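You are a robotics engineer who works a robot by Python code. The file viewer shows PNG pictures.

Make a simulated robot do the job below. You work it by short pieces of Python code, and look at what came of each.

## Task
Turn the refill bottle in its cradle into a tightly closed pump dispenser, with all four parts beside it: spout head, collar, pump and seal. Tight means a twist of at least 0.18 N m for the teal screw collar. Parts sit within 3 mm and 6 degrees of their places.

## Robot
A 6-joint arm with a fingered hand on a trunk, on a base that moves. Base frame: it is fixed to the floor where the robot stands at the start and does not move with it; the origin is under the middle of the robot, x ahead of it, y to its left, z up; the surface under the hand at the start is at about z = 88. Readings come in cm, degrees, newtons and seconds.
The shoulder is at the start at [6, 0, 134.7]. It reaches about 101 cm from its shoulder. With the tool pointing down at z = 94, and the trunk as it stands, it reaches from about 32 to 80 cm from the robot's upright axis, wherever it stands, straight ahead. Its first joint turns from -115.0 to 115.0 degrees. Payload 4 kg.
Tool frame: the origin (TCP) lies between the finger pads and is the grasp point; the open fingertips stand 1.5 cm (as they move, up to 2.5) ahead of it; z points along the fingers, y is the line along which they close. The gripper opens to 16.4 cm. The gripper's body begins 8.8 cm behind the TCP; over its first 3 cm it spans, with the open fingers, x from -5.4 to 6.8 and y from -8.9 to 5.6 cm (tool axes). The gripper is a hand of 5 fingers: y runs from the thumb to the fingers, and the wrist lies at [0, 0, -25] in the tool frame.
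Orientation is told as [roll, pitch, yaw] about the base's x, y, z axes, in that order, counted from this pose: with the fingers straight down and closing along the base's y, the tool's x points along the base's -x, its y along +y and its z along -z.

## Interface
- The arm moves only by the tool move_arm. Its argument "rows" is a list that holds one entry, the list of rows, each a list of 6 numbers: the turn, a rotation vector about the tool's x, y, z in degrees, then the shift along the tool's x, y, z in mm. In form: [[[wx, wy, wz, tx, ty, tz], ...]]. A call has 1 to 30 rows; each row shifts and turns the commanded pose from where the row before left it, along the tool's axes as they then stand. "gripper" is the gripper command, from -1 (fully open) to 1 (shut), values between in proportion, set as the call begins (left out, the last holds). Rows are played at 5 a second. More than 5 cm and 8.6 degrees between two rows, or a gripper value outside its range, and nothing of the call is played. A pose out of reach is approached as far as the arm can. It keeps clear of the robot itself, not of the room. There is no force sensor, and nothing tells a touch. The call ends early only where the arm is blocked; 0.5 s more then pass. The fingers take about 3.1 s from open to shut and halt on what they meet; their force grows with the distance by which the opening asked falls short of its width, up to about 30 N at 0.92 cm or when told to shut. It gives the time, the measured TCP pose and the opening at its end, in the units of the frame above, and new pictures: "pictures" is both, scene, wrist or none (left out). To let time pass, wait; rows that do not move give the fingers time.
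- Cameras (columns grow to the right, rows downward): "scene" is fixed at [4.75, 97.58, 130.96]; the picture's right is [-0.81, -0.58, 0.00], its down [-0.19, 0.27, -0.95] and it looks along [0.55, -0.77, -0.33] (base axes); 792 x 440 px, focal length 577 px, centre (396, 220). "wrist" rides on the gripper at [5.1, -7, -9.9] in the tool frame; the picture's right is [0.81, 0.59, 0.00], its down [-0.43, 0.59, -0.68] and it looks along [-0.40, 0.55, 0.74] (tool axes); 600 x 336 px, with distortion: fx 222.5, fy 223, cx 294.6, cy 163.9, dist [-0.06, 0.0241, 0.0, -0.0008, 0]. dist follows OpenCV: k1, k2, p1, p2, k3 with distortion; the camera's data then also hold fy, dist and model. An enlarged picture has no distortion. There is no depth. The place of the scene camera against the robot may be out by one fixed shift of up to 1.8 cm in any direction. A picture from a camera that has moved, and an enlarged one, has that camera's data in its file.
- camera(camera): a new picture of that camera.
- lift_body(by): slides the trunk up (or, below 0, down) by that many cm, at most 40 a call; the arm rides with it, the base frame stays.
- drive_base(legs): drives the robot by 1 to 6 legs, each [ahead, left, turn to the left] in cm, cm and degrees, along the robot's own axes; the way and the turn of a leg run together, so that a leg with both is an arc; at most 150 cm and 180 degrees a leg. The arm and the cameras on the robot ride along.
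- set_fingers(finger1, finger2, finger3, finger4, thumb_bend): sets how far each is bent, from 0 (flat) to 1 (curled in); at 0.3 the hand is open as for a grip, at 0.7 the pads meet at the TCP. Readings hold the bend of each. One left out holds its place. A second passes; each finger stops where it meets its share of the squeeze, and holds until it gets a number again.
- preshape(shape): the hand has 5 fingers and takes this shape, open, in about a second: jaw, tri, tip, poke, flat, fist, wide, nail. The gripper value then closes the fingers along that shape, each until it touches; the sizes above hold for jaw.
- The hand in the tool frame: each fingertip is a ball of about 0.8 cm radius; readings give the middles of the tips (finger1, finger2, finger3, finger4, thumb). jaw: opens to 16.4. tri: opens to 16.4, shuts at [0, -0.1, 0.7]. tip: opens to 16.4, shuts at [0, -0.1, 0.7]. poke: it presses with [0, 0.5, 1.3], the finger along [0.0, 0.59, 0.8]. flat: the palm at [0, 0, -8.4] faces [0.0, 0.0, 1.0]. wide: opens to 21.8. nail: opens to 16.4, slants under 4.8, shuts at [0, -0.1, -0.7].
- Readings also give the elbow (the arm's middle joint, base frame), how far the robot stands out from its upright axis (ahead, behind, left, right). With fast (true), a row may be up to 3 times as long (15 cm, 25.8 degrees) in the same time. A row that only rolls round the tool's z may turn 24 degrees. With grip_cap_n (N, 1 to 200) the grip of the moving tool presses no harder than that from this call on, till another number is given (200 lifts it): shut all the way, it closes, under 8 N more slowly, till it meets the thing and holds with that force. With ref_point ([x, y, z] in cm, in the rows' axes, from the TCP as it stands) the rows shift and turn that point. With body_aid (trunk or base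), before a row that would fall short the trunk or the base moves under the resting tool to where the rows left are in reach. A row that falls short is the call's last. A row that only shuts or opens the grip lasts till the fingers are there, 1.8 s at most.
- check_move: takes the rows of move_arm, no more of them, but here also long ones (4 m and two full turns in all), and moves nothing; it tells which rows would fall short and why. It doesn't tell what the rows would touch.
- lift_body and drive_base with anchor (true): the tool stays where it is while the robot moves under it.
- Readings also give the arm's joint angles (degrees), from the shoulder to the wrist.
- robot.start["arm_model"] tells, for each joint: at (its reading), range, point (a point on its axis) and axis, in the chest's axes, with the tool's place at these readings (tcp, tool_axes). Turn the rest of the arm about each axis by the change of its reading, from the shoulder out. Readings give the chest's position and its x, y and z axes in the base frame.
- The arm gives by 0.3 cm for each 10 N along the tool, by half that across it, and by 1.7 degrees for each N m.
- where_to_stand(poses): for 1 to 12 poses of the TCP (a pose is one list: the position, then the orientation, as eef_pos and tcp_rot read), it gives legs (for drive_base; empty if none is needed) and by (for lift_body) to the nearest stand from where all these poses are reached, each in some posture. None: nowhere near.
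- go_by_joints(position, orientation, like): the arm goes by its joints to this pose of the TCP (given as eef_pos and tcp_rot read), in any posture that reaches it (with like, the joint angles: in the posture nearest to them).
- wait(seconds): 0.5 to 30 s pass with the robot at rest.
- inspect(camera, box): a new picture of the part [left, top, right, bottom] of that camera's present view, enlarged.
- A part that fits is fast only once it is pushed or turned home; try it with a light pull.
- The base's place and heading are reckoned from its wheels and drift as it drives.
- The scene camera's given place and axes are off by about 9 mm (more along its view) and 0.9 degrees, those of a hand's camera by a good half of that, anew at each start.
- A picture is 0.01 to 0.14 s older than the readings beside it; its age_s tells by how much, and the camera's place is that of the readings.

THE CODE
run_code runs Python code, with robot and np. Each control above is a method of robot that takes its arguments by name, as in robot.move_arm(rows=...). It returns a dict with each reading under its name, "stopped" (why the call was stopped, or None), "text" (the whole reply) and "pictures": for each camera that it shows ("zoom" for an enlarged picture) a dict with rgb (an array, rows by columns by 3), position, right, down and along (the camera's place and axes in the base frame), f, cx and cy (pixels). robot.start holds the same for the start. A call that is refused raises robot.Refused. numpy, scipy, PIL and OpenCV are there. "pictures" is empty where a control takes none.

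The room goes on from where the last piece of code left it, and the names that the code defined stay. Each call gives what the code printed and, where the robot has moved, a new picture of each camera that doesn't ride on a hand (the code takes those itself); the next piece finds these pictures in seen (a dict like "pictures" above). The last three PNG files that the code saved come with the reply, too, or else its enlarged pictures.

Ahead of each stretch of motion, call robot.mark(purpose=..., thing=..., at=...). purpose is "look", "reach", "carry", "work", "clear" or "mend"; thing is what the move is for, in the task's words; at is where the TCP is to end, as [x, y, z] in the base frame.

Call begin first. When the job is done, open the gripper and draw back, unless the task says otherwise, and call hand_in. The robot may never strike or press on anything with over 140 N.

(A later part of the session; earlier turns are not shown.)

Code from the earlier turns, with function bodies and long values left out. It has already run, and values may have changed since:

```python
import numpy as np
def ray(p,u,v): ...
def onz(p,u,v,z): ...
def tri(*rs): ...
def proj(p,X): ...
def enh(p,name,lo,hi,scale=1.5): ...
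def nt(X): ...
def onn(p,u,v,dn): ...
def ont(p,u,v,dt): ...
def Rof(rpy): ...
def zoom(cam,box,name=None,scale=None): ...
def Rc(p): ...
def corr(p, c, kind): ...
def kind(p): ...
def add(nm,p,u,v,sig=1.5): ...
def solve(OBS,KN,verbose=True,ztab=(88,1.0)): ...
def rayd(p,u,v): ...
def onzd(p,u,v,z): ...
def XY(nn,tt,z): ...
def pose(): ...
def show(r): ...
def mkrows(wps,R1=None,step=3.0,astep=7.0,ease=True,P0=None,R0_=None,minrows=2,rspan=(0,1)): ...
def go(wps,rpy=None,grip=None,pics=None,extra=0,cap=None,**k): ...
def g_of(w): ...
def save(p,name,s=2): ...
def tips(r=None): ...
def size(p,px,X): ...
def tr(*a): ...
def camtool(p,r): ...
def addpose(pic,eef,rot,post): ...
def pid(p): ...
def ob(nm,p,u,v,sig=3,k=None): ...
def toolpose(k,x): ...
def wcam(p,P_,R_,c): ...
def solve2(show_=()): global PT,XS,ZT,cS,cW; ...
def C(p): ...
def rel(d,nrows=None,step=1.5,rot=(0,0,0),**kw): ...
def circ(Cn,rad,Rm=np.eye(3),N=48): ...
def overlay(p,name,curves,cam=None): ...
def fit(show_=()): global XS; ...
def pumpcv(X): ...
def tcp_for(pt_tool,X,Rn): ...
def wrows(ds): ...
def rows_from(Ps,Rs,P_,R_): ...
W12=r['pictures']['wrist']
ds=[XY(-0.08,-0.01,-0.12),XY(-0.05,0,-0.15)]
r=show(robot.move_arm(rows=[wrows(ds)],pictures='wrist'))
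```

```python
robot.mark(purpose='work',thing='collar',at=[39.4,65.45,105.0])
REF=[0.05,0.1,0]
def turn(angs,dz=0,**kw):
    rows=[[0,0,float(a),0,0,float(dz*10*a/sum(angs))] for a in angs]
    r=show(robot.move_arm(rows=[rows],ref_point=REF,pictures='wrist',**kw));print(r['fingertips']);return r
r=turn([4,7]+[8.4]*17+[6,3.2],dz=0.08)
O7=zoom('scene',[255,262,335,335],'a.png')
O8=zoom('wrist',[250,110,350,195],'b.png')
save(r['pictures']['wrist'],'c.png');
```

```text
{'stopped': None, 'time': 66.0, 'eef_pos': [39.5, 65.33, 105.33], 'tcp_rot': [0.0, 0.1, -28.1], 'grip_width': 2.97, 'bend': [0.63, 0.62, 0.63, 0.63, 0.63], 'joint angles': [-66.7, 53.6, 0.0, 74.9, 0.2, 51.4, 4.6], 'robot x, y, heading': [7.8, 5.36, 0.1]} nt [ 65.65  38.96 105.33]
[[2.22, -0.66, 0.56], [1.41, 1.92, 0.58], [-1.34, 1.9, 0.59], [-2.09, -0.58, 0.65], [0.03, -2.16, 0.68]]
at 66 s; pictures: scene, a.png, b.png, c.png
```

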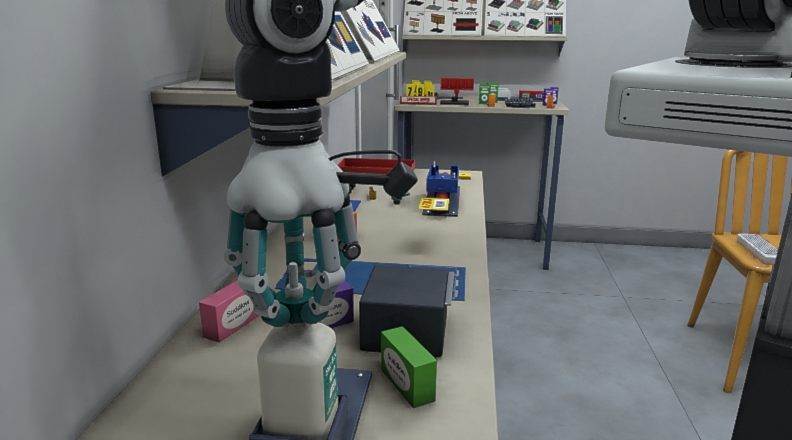

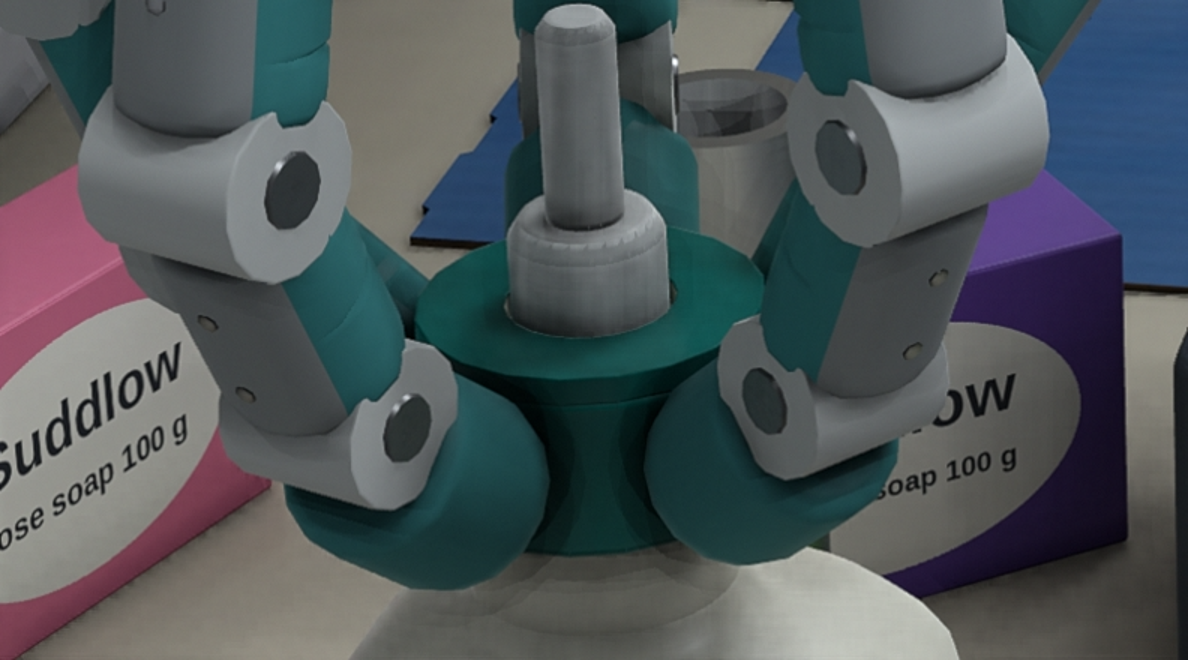

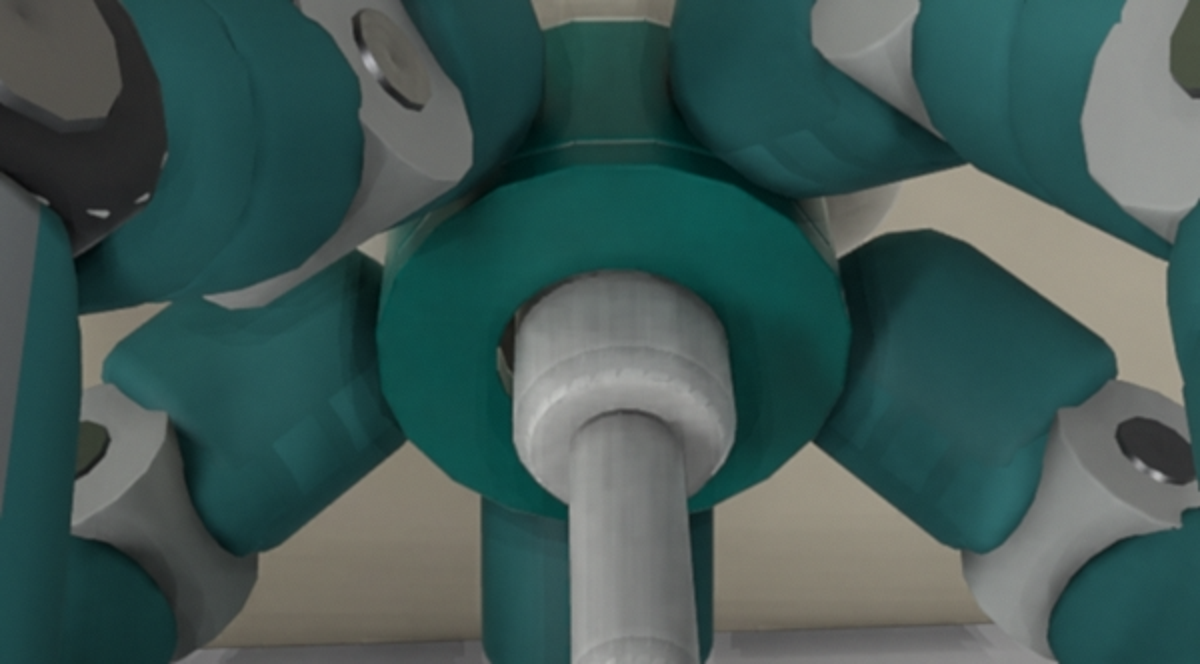

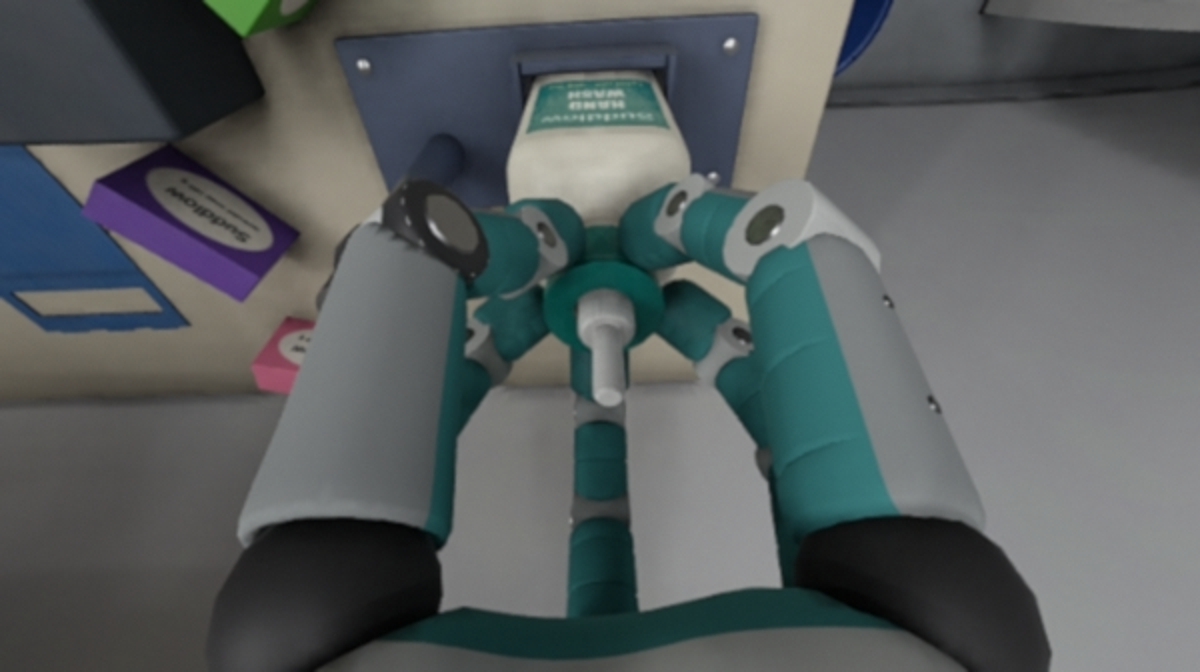

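```python
r=turn([4,7]+[8.4]*17+[5,2.2],dz=0.13)
O9=zoom('scene',[255,262,335,335],'a.png')
O10=zoom('wrist',[250,110,350,195],'b.png')
```

```text
{'stopped': None, 'time': 70.5, 'eef_pos': [39.39, 65.43, 105.22], 'tcp_rot': [0.1, 0.0, 171.0], 'grip_width': 2.99, 'bend': [0.63, 0.63, 0.63, 0.63, 0.63], 'joint angles': [-66.9, 54.0, 0.0, 74.3, 0.0, 51.6, 165.9], 'robot x, y, heading': [7.8, 5.36, 0.1]} nt [ 65.6   39.1  105.22]
[[2.27, -0.57, 0.61], [1.41, 1.92, 0.58], [-1.34, 1.9, 0.59], [-2.09, -0.58, 0.65], [-0.03, -2.09, 0.63]]
at 70 s; pictures: scene, a.png, b.png
```

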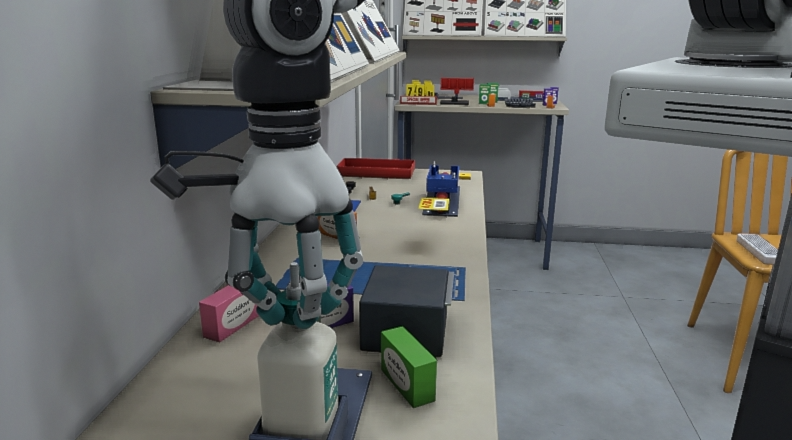

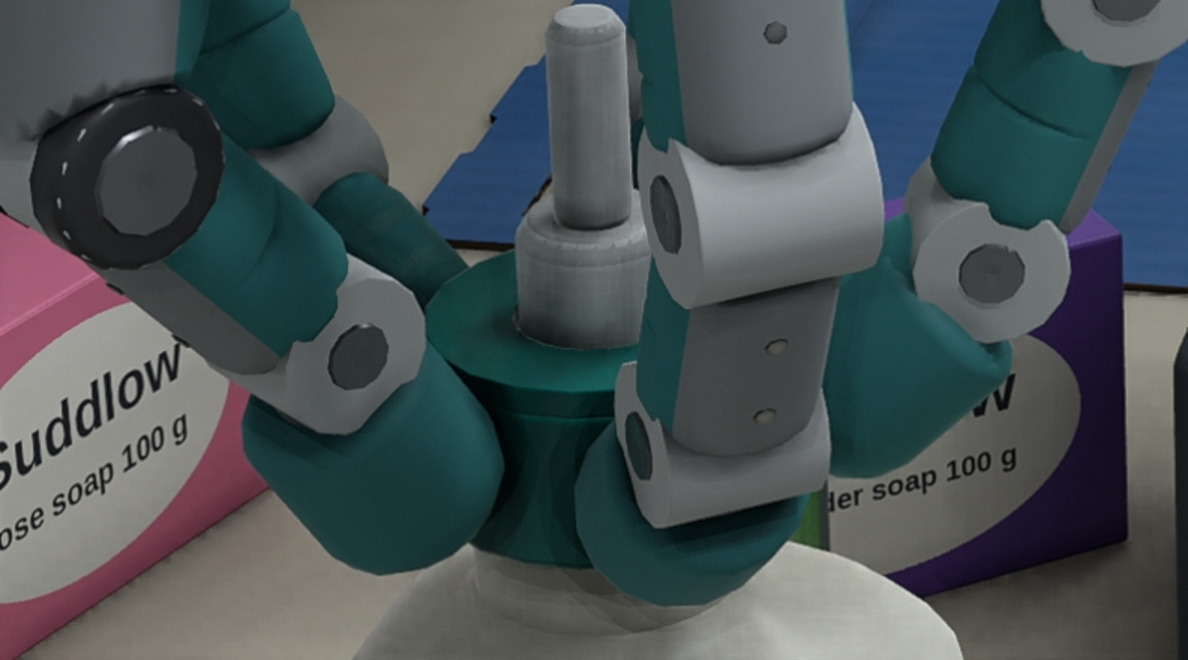

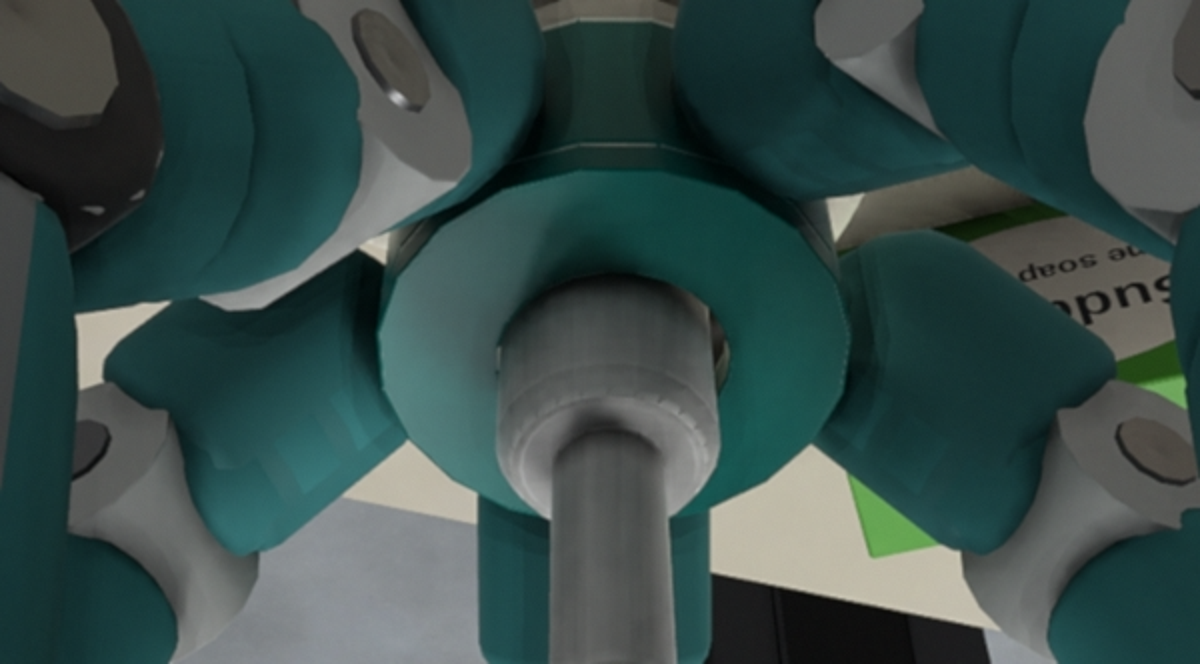

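```python
r=show(robot.move_arm(rows=[[[0]*6,[0]*6,[0,0,0,0.5,1.1,-1.0]]+[[0,0,-a,0,0,0] for a in [10,20]+[23.5]*10+[22,14,6]]],gripper=g_of(4.6)))
print(r['fingertips'])
O11=zoom('scene',[255,262,335,335],'a.png')
O12=zoom('wrist',[250,110,350,195],'b.png')
```

```text
{'stopped': None, 'time': 75.8, 'eef_pos': [39.33, 65.39, 105.14], 'tcp_rot': [-0.2, 0.1, 118.1], 'grip_width': 4.63, 'bend': [0.59, 0.59, 0.59, 0.59, 0.59], 'joint angles': [-66.9, 53.6, 0.0, 75.0, -0.2, 51.1, -141.2], 'robot x, y, heading': [7.8, 5.36, 0.1]} nt [ 65.53  39.1  105.14]
[[2.96, -0.93, 0.62], [1.86, 2.47, 0.64], [-1.8, 2.53, 0.74], [-2.88, -1.03, 0.68], [-0.08, -3.03, 0.62]]
at 76 s; pictures: scene, a.png, b.png
```

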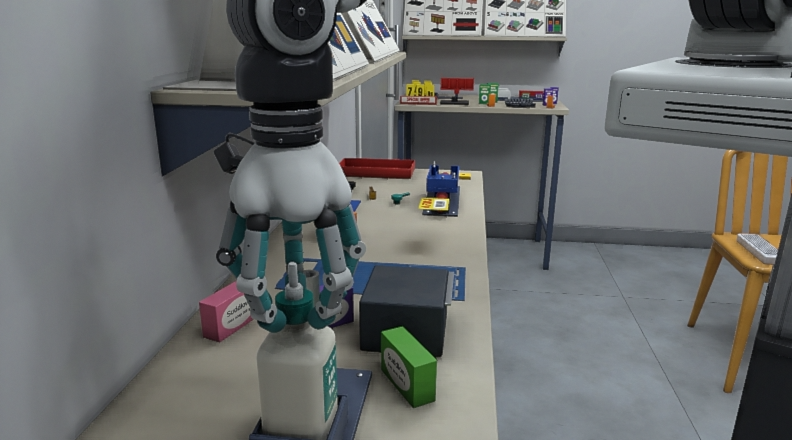

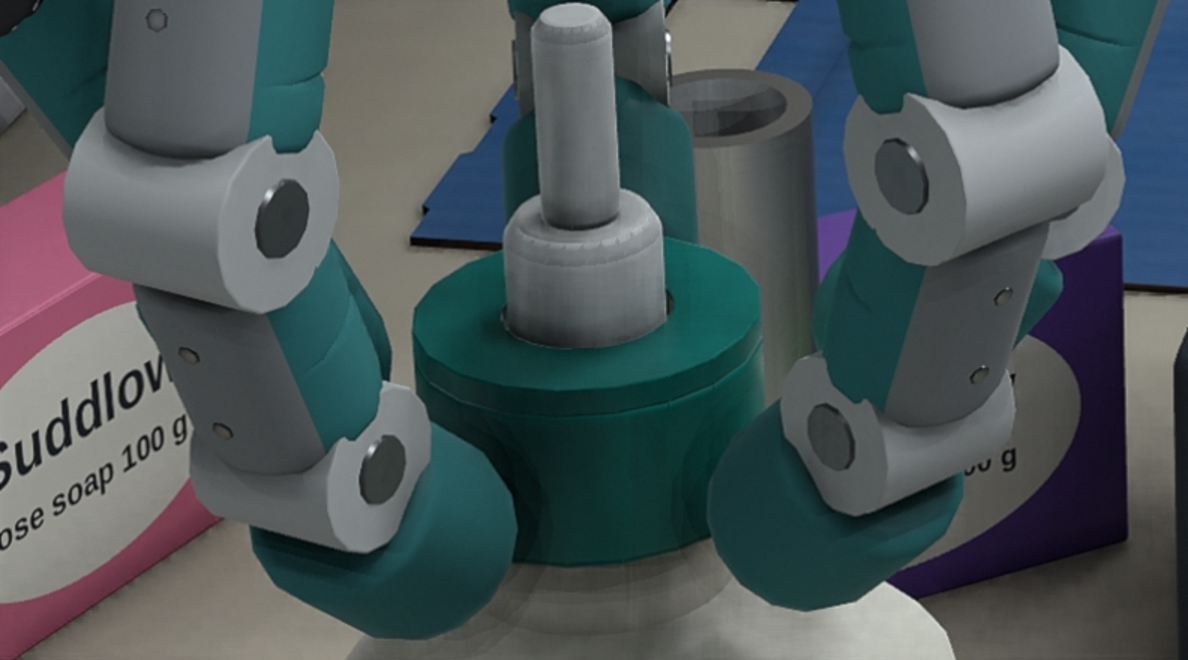

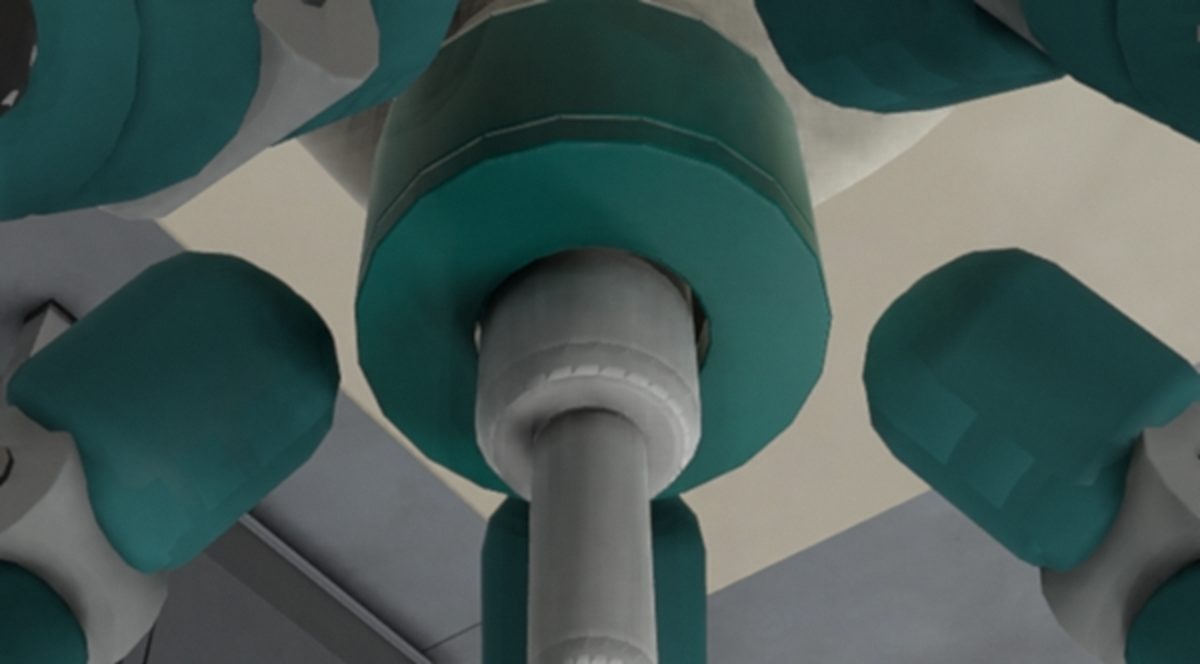

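```python
r=show(robot.move_arm(rows=[[[0]*6]],gripper=1,grip_cap_n=14));print(r['fingertips'],np.linalg.norm(np.array(r['fingertips'])[:,:2],axis=1))
O12=zoom('wrist',[250,110,350,195],'c.png')
j0=r['joint angles'][6];y0=r['tcp_rot'][2]
REF=[0,0,0]
r=turn([4,7]+[8.4]*15+[5,3],dz=0.13)
print('cmd 145; j7',r['joint angles'][6]-j0,'yaw',y0-r['tcp_rot'][2])
O13=zoom('scene',[255,262,335,335],'a.png')
O14=zoom('wrist',[250,110,350,195],'b.png')
```

```text
{'stopped': None, 'time': 77.3, 'eef_pos': [39.34, 65.39, 105.09], 'tcp_rot': [-0.2, 0.0, 118.1], 'grip_width': 2.92, 'bend': [0.63, 0.63, 0.63, 0.64, 0.63], 'joint angles': [-66.9, 53.6, 0.0, 75.0, -0.2, 51.0, -141.1], 'robot x, y, heading': [7.8, 5.36, 0.1]} nt [ 65.54  39.09 105.09]
[[2.17, -0.69, 0.56], [1.4, 1.86, 0.63], [-1.28, 1.83, 0.66], [-2.13, -0.73, 0.58], [0.01, -2.21, 0.56]] [2.28 2.33 2.23 2.25 2.21]
{'stopped': None, 'time': 81.5, 'eef_pos': [39.42, 65.26, 104.95], 'tcp_rot': [0.1, -0.1, -26.9], 'grip_width': 2.93, 'bend': [0.63, 0.63, 0.63, 0.64, 0.63], 'joint angles': [-66.8, 53.8, 0.0, 74.9, -0.2, 51.0, 3.9], 'robot x, y, heading': [7.8, 5.36, 0.1]} nt [ 65.55  38.94 104.95]
[[2.26, -0.64, 0.59], [1.3, 1.85, 0.55], [-1.46, 1.84, 0.63], [-2.0, -0.68, 0.59], [0.01, -2.21, 0.56]]
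cmd 145; j7 145.0 yaw 145.0
at 81 s; pictures: scene, c.png, a.png, b.png
```

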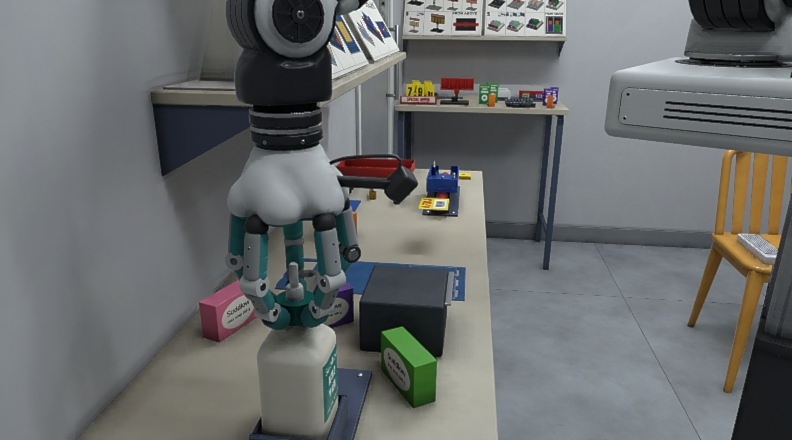

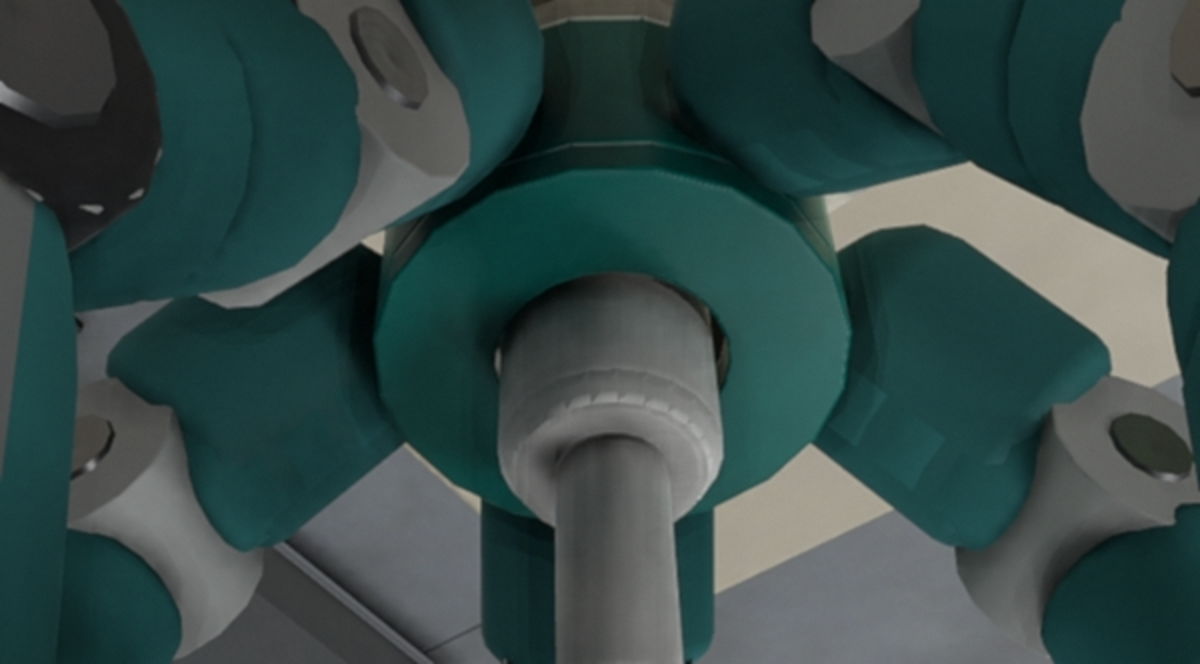

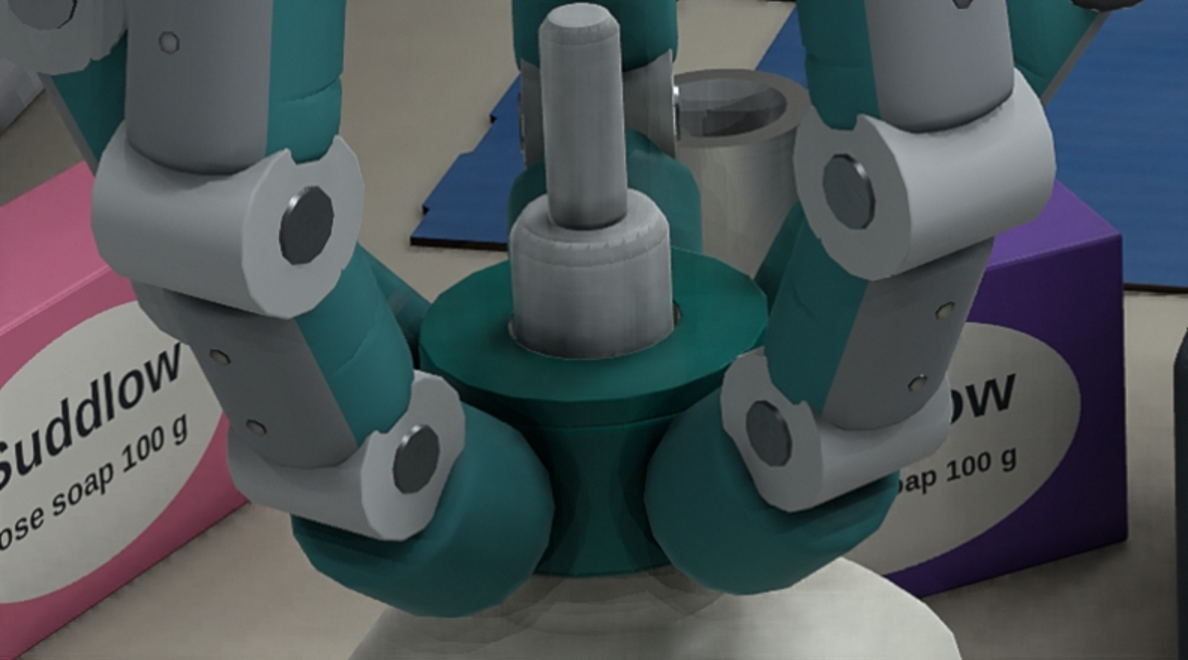

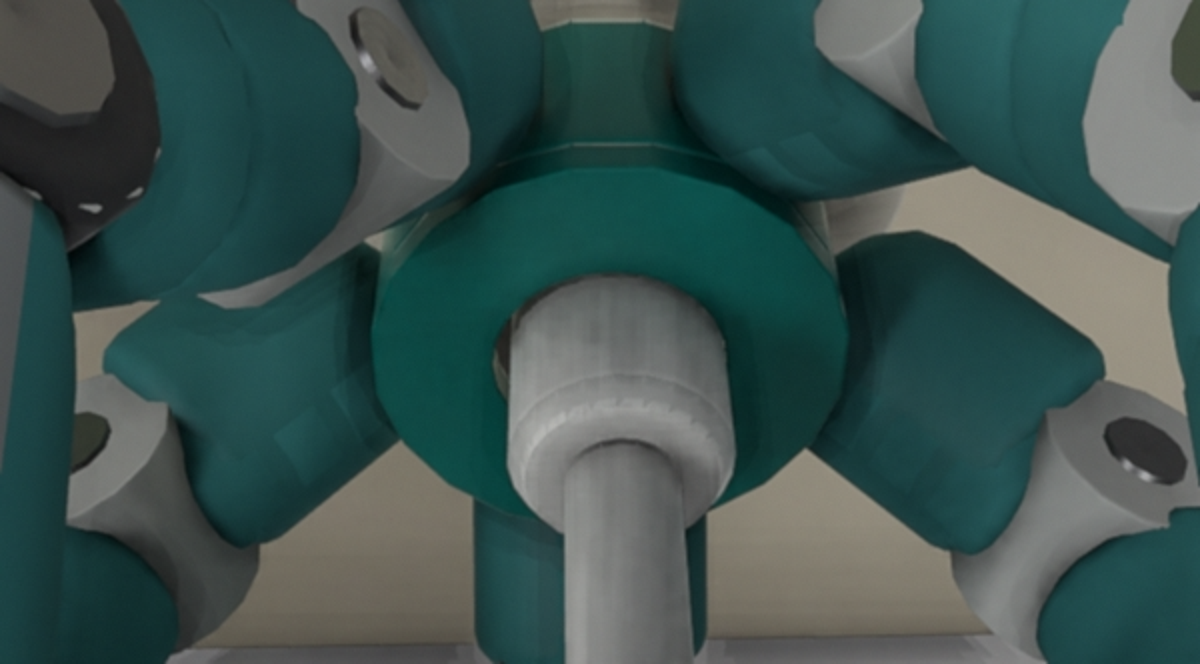

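```python
j0=r['joint angles'][6];y0=r['tcp_rot'][2]
r=turn([4]+[6.5]*10+[3],dz=0.04)
print('cmd 72; j7',r['joint angles'][6]-j0,'yaw',y0-r['tcp_rot'][2])
O15=zoom('scene',[255,262,335,335],'a.png')
O16=zoom('wrist',[250,110,350,195],'b.png')
O17=zoom('scene',[230,310,380,440],'c.png')
```

```text
{'stopped': None, 'time': 84.2, 'eef_pos': [39.37, 65.29, 104.89], 'tcp_rot': [-0.1, -0.1, -99.0], 'grip_width': 2.93, 'bend': [0.63, 0.63, 0.63, 0.64, 0.63], 'joint angles': [-66.8, 54.0, 0.0, 74.5, 0.1, 51.4, 75.6], 'robot x, y, heading': [7.8, 5.36, 0.1]} nt [ 65.52  38.99 104.89]
[[2.18, -0.67, 0.56], [1.31, 1.8, 0.53], [-1.29, 1.79, 0.59], [-2.06, -0.65, 0.56], [0.01, -2.21, 0.56]]
cmd 72; j7 71.69999999999999 yaw 72.1
at 84 s; pictures: scene, a.png, b.png, c.png
```

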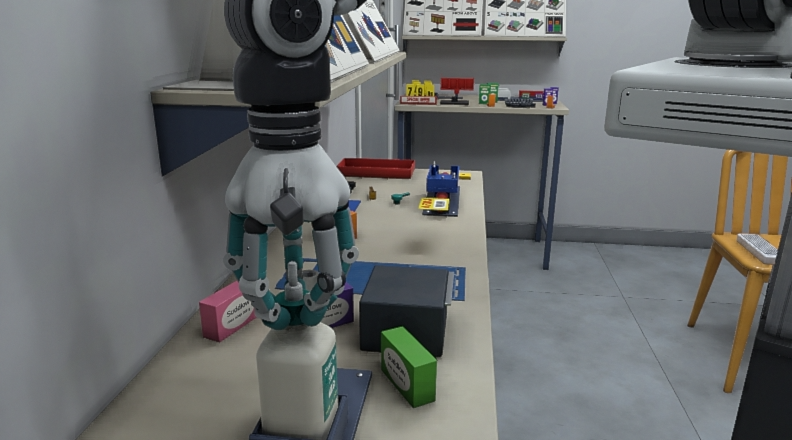

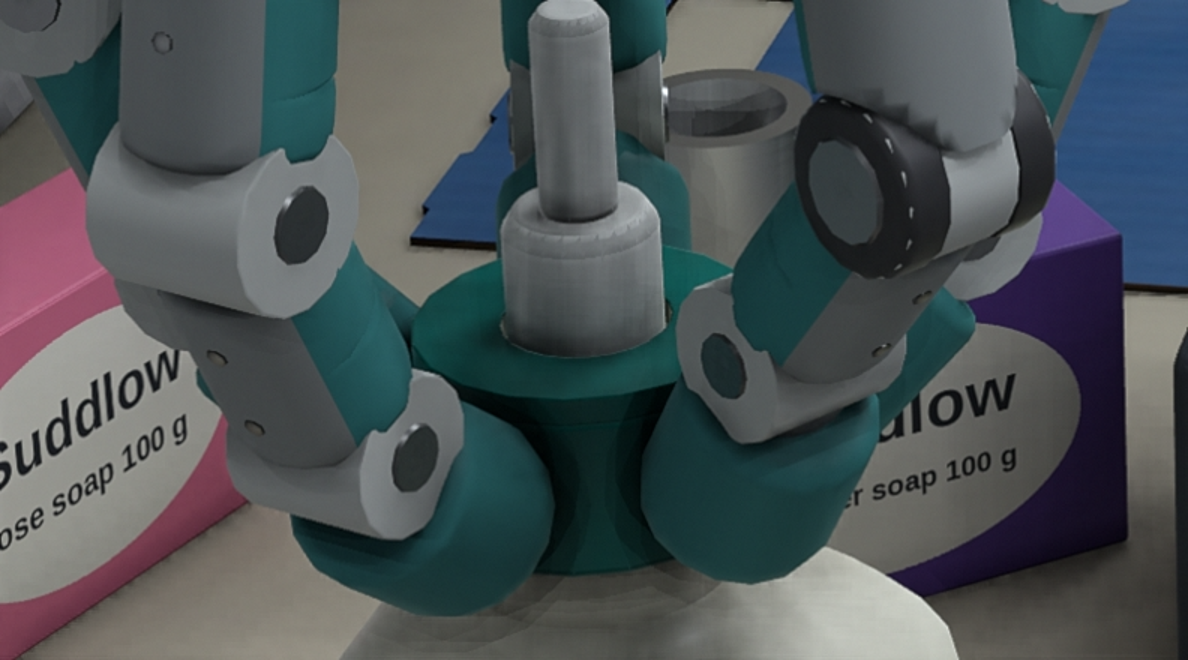

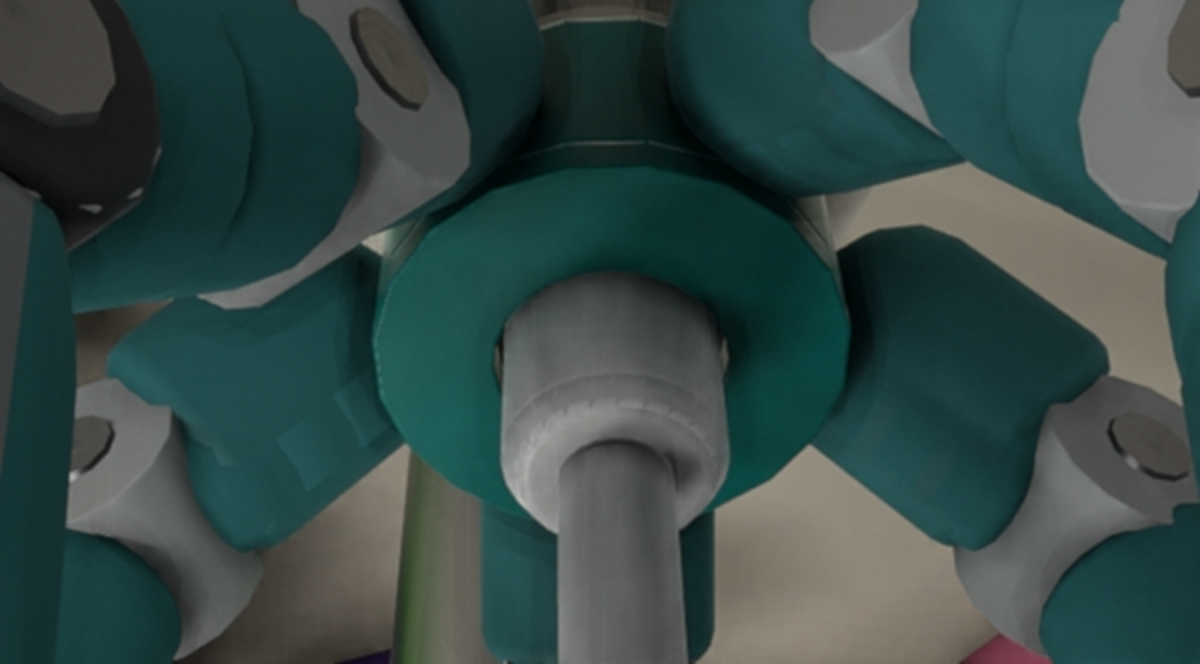

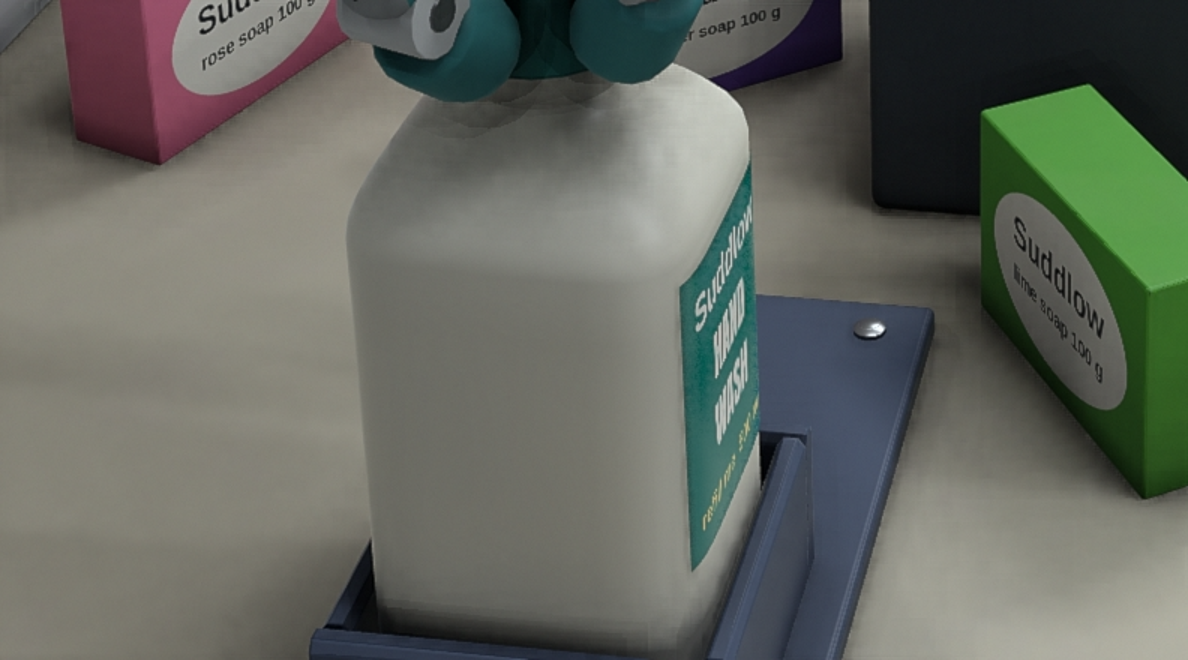

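```python
j0=r['joint angles'][6];y0=r['tcp_rot'][2]
r=turn([3,4,4,4,4,4,2])
print('cmd 25; j7',r['joint angles'][6]-j0,'yaw',y0-r['tcp_rot'][2])
O18=zoom('scene',[255,262,335,335],'a.png')
O19=zoom('wrist',[250,110,350,195],'b.png')
O20=zoom('scene',[230,310,380,440],'c.png')
```

```text
{'stopped': None, 'time': 86.6, 'eef_pos': [39.52, 65.28, 104.86], 'tcp_rot': [-0.2, -0.1, -123.7], 'grip_width': 2.96, 'bend': [0.63, 0.63, 0.63, 0.64, 0.63], 'joint angles': [-66.6, 53.8, 0.0, 74.7, 0.3, 51.3, 100.1], 'robot x, y, heading': [7.8, 5.36, 0.1]} nt [ 65.65  38.91 104.86]
[[2.18, -0.67, 0.56], [1.31, 1.8, 0.53], [-1.29, 1.79, 0.59], [-2.06, -0.65, 0.56], [0.01, -2.21, 0.56]]
cmd 25; j7 24.5 yaw 24.700000000000003
at 87 s; pictures: scene, a.png, b.png, c.png
```

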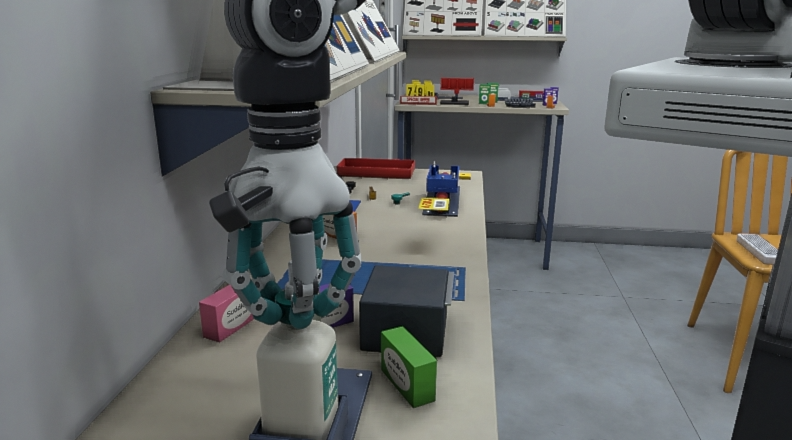

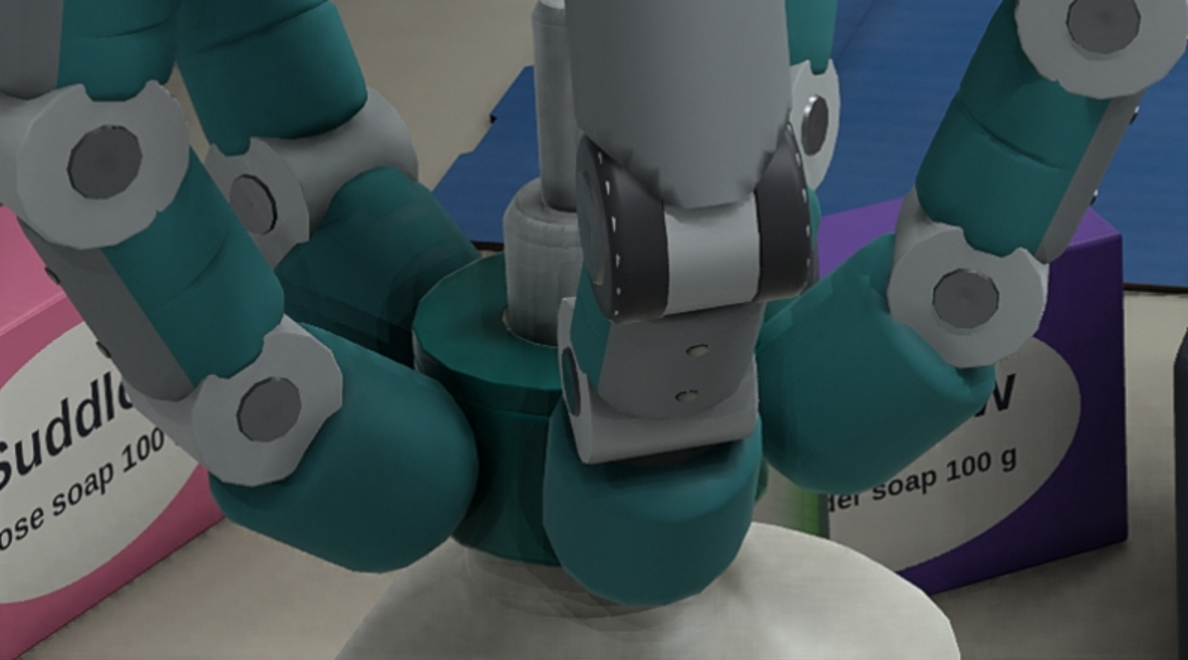

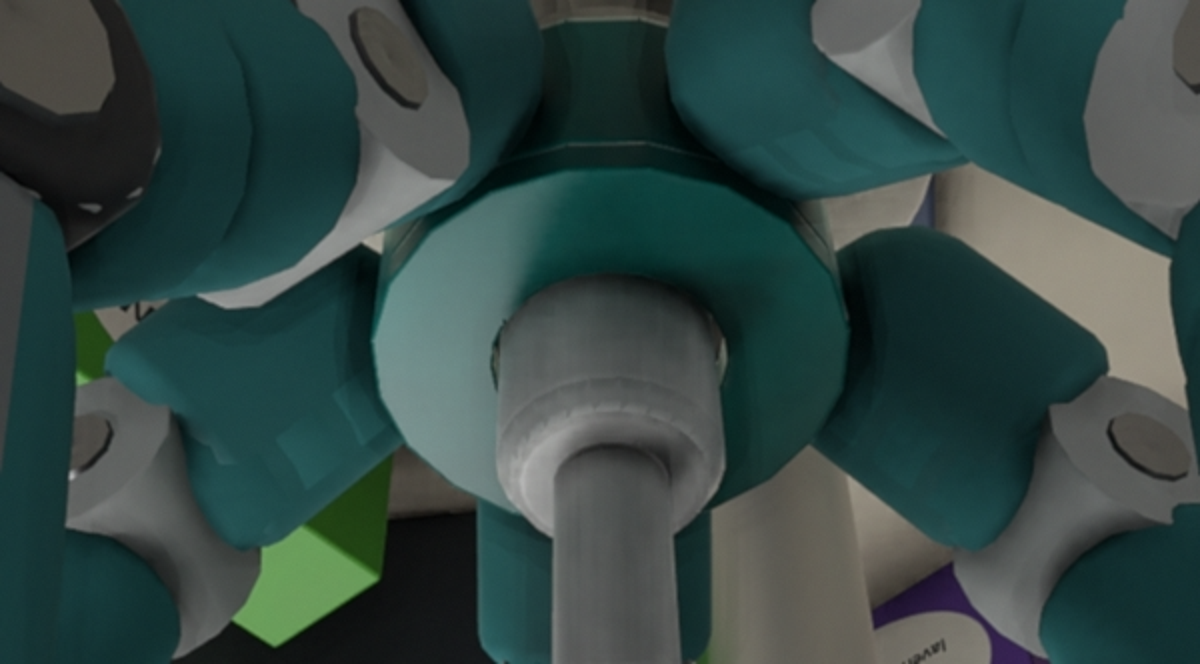

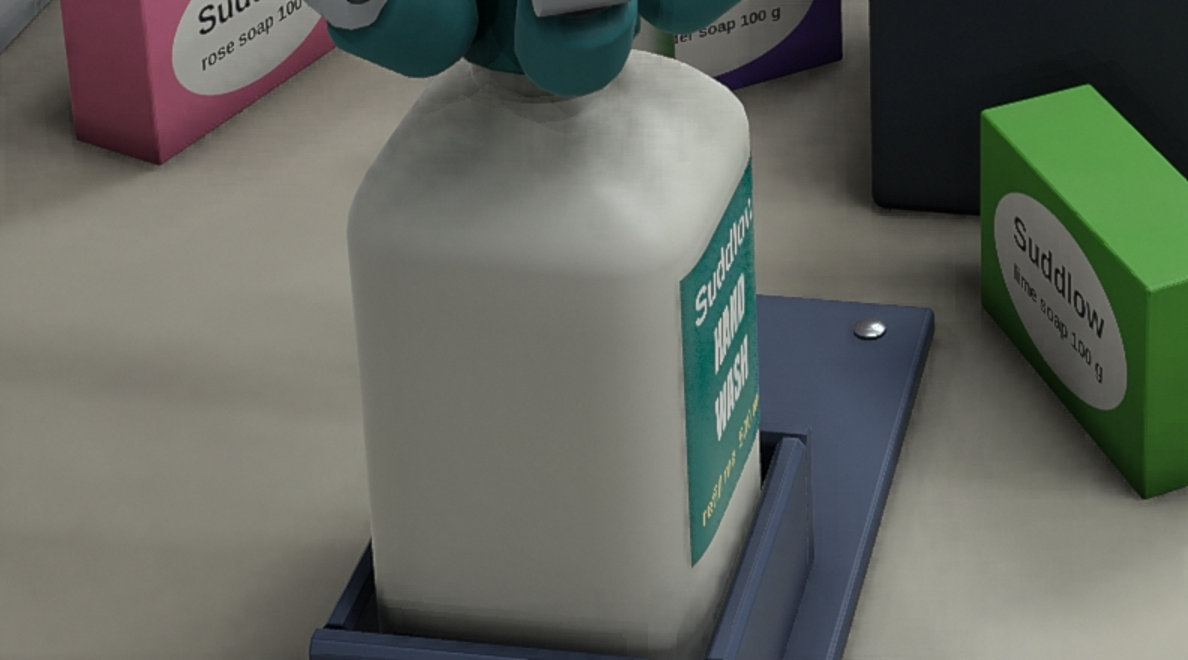

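```python
j0=r['joint angles'][6];y0=r['tcp_rot'][2]
r=turn([3,4,4,4,4,4,2],dz=0.05)
print('cmd 25; j7',r['joint angles'][6]-j0,'yaw',y0-r['tcp_rot'][2])
O21=zoom('scene',[255,262,335,335],'a.png')
O22=zoom('wrist',[250,110,350,195],'b.png')
O23=zoom('scene',[230,310,380,440],'c.png')
```

```text
{'stopped': None, 'time': 88.5, 'eef_pos': [39.36, 65.3, 104.92], 'tcp_rot': [0.0, 0.3, -148.7], 'grip_width': 2.96, 'bend': [0.63, 0.63, 0.63, 0.64, 0.63], 'joint angles': [-66.8, 53.7, 0.0, 75.1, -0.2, 50.8, 125.6], 'robot x, y, heading': [7.8, 5.36, 0.1]} nt [ 65.51  39.   104.92]
[[2.09, -0.67, 0.57], [1.31, 1.8, 0.53], [-1.29, 1.79, 0.59], [-2.06, -0.65, 0.56], [0.01, -2.21, 0.56]]
cmd 25; j7 25.5 yaw 24.999999999999986
at 88 s; pictures: scene, a.png, b.png, c.png
```

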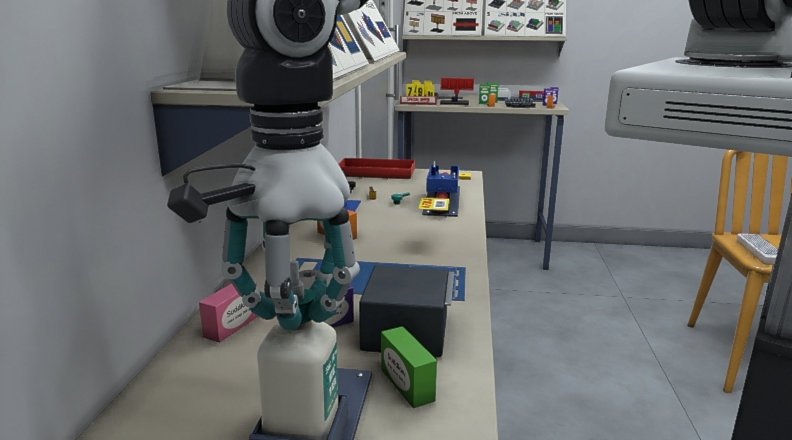

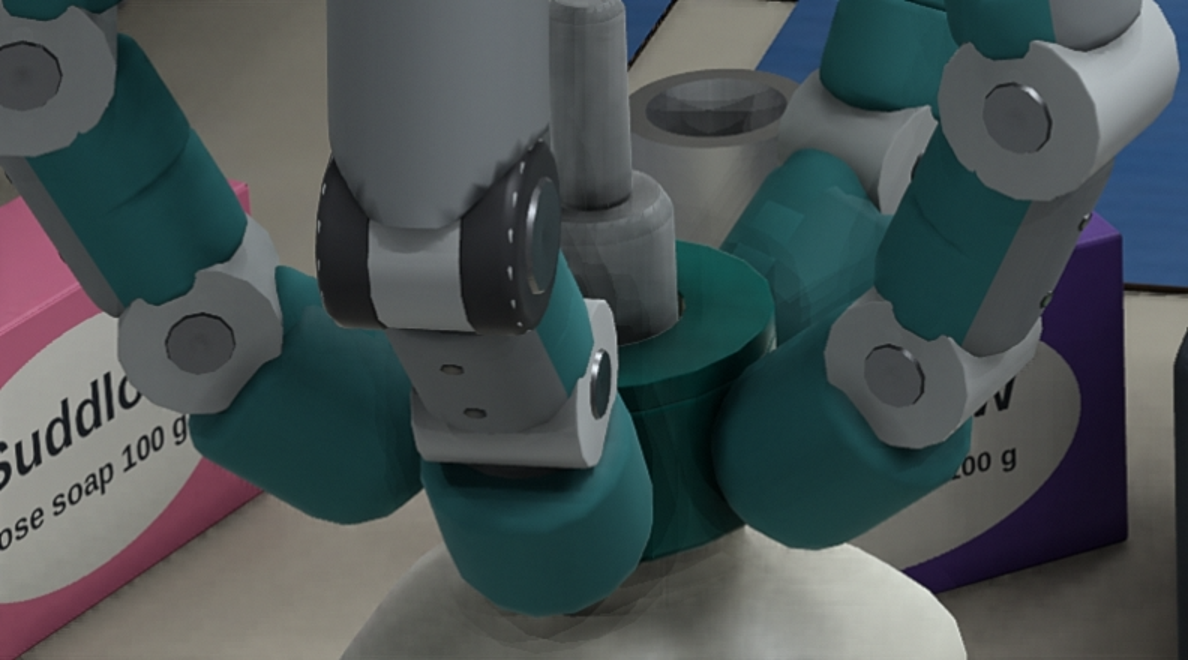

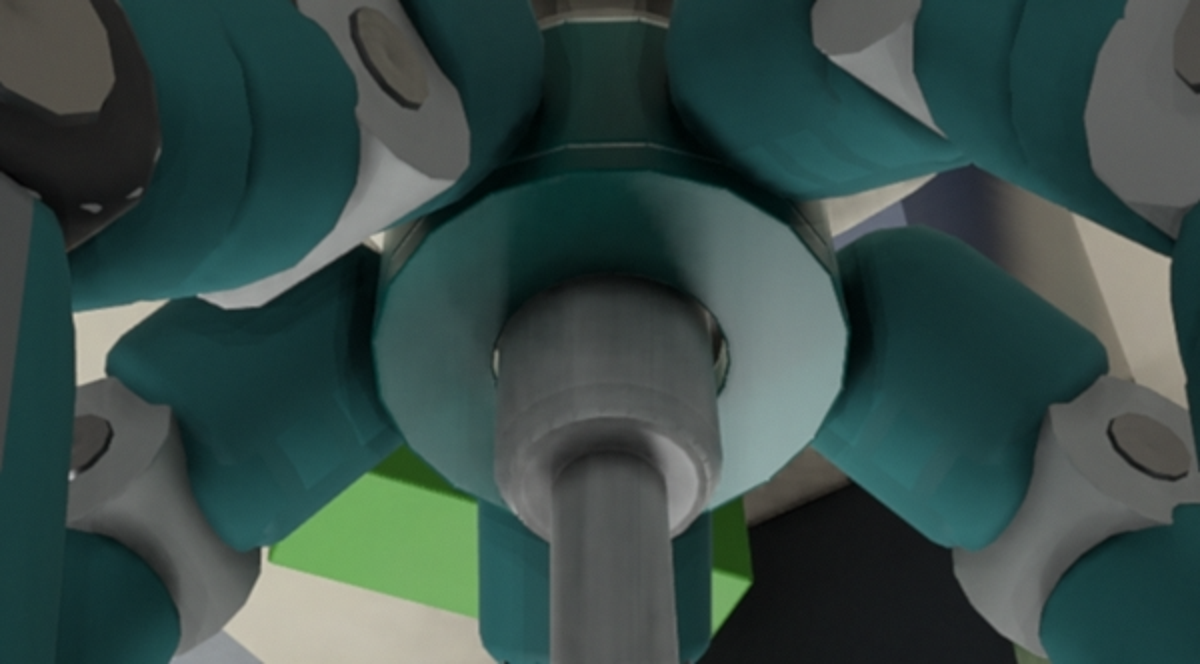

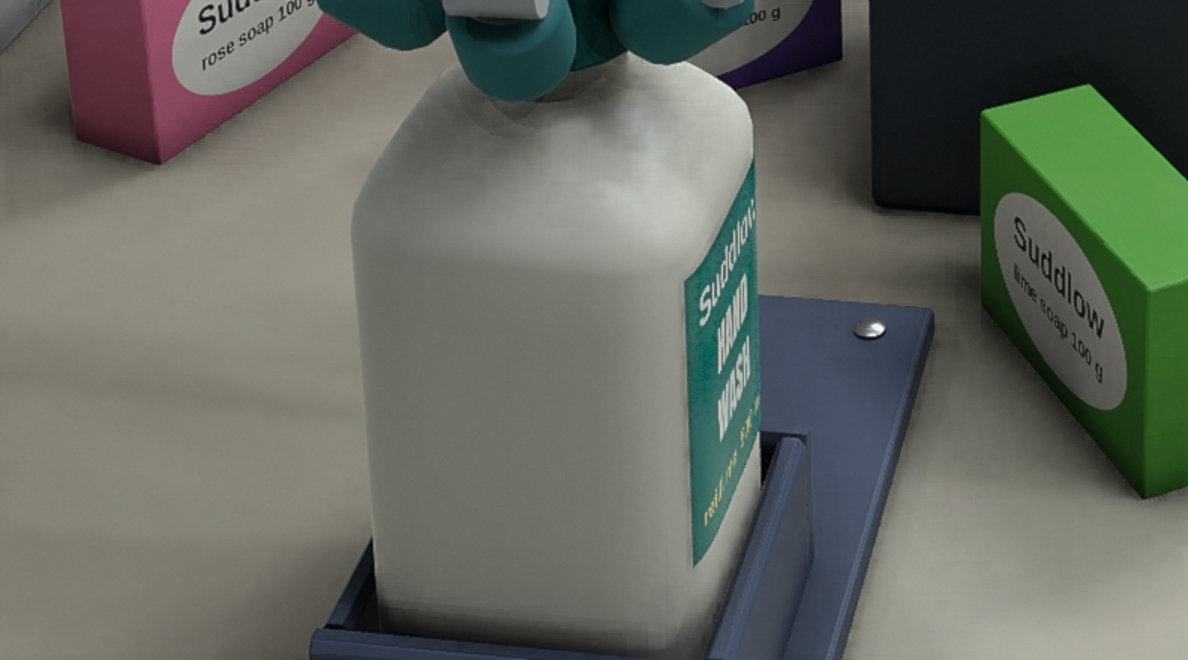

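```python
j0=r['joint angles'][6];y0=r['tcp_rot'][2]
r=turn([3,5,5.5,5.5,5.5,5.5,5.5,4.5,2],dz=0.2)
print('cmd 42; j7',r['joint angles'][6]-j0,'yaw',(y0-r['tcp_rot'][2])%360)
O24=zoom('scene',[255,257,335,330],'a.png')
O25=zoom('wrist',[250,110,350,195],'b.png')
O26=zoom('scene',[230,310,380,440],'c.png')
```

```text
{'stopped': None, 'time': 90.7, 'eef_pos': [39.49, 65.25, 104.73], 'tcp_rot': [0.1, -0.1, 169.1], 'grip_width': 2.96, 'bend': [0.63, 0.63, 0.63, 0.64, 0.63], 'joint angles': [-66.7, 54.0, 0.0, 74.8, 0.1, 51.0, 167.6], 'robot x, y, heading': [7.8, 5.36, 0.1]} nt [ 65.6   38.9  104.73]
[[2.09, -0.67, 0.57], [1.31, 1.8, 0.53], [-1.29, 1.79, 0.59], [-2.06, -0.65, 0.56], [0.01, -2.21, 0.56]]
cmd 42; j7 42.0 yaw 42.200000000000045
at 91 s; pictures: scene, a.png, b.png, c.png
```

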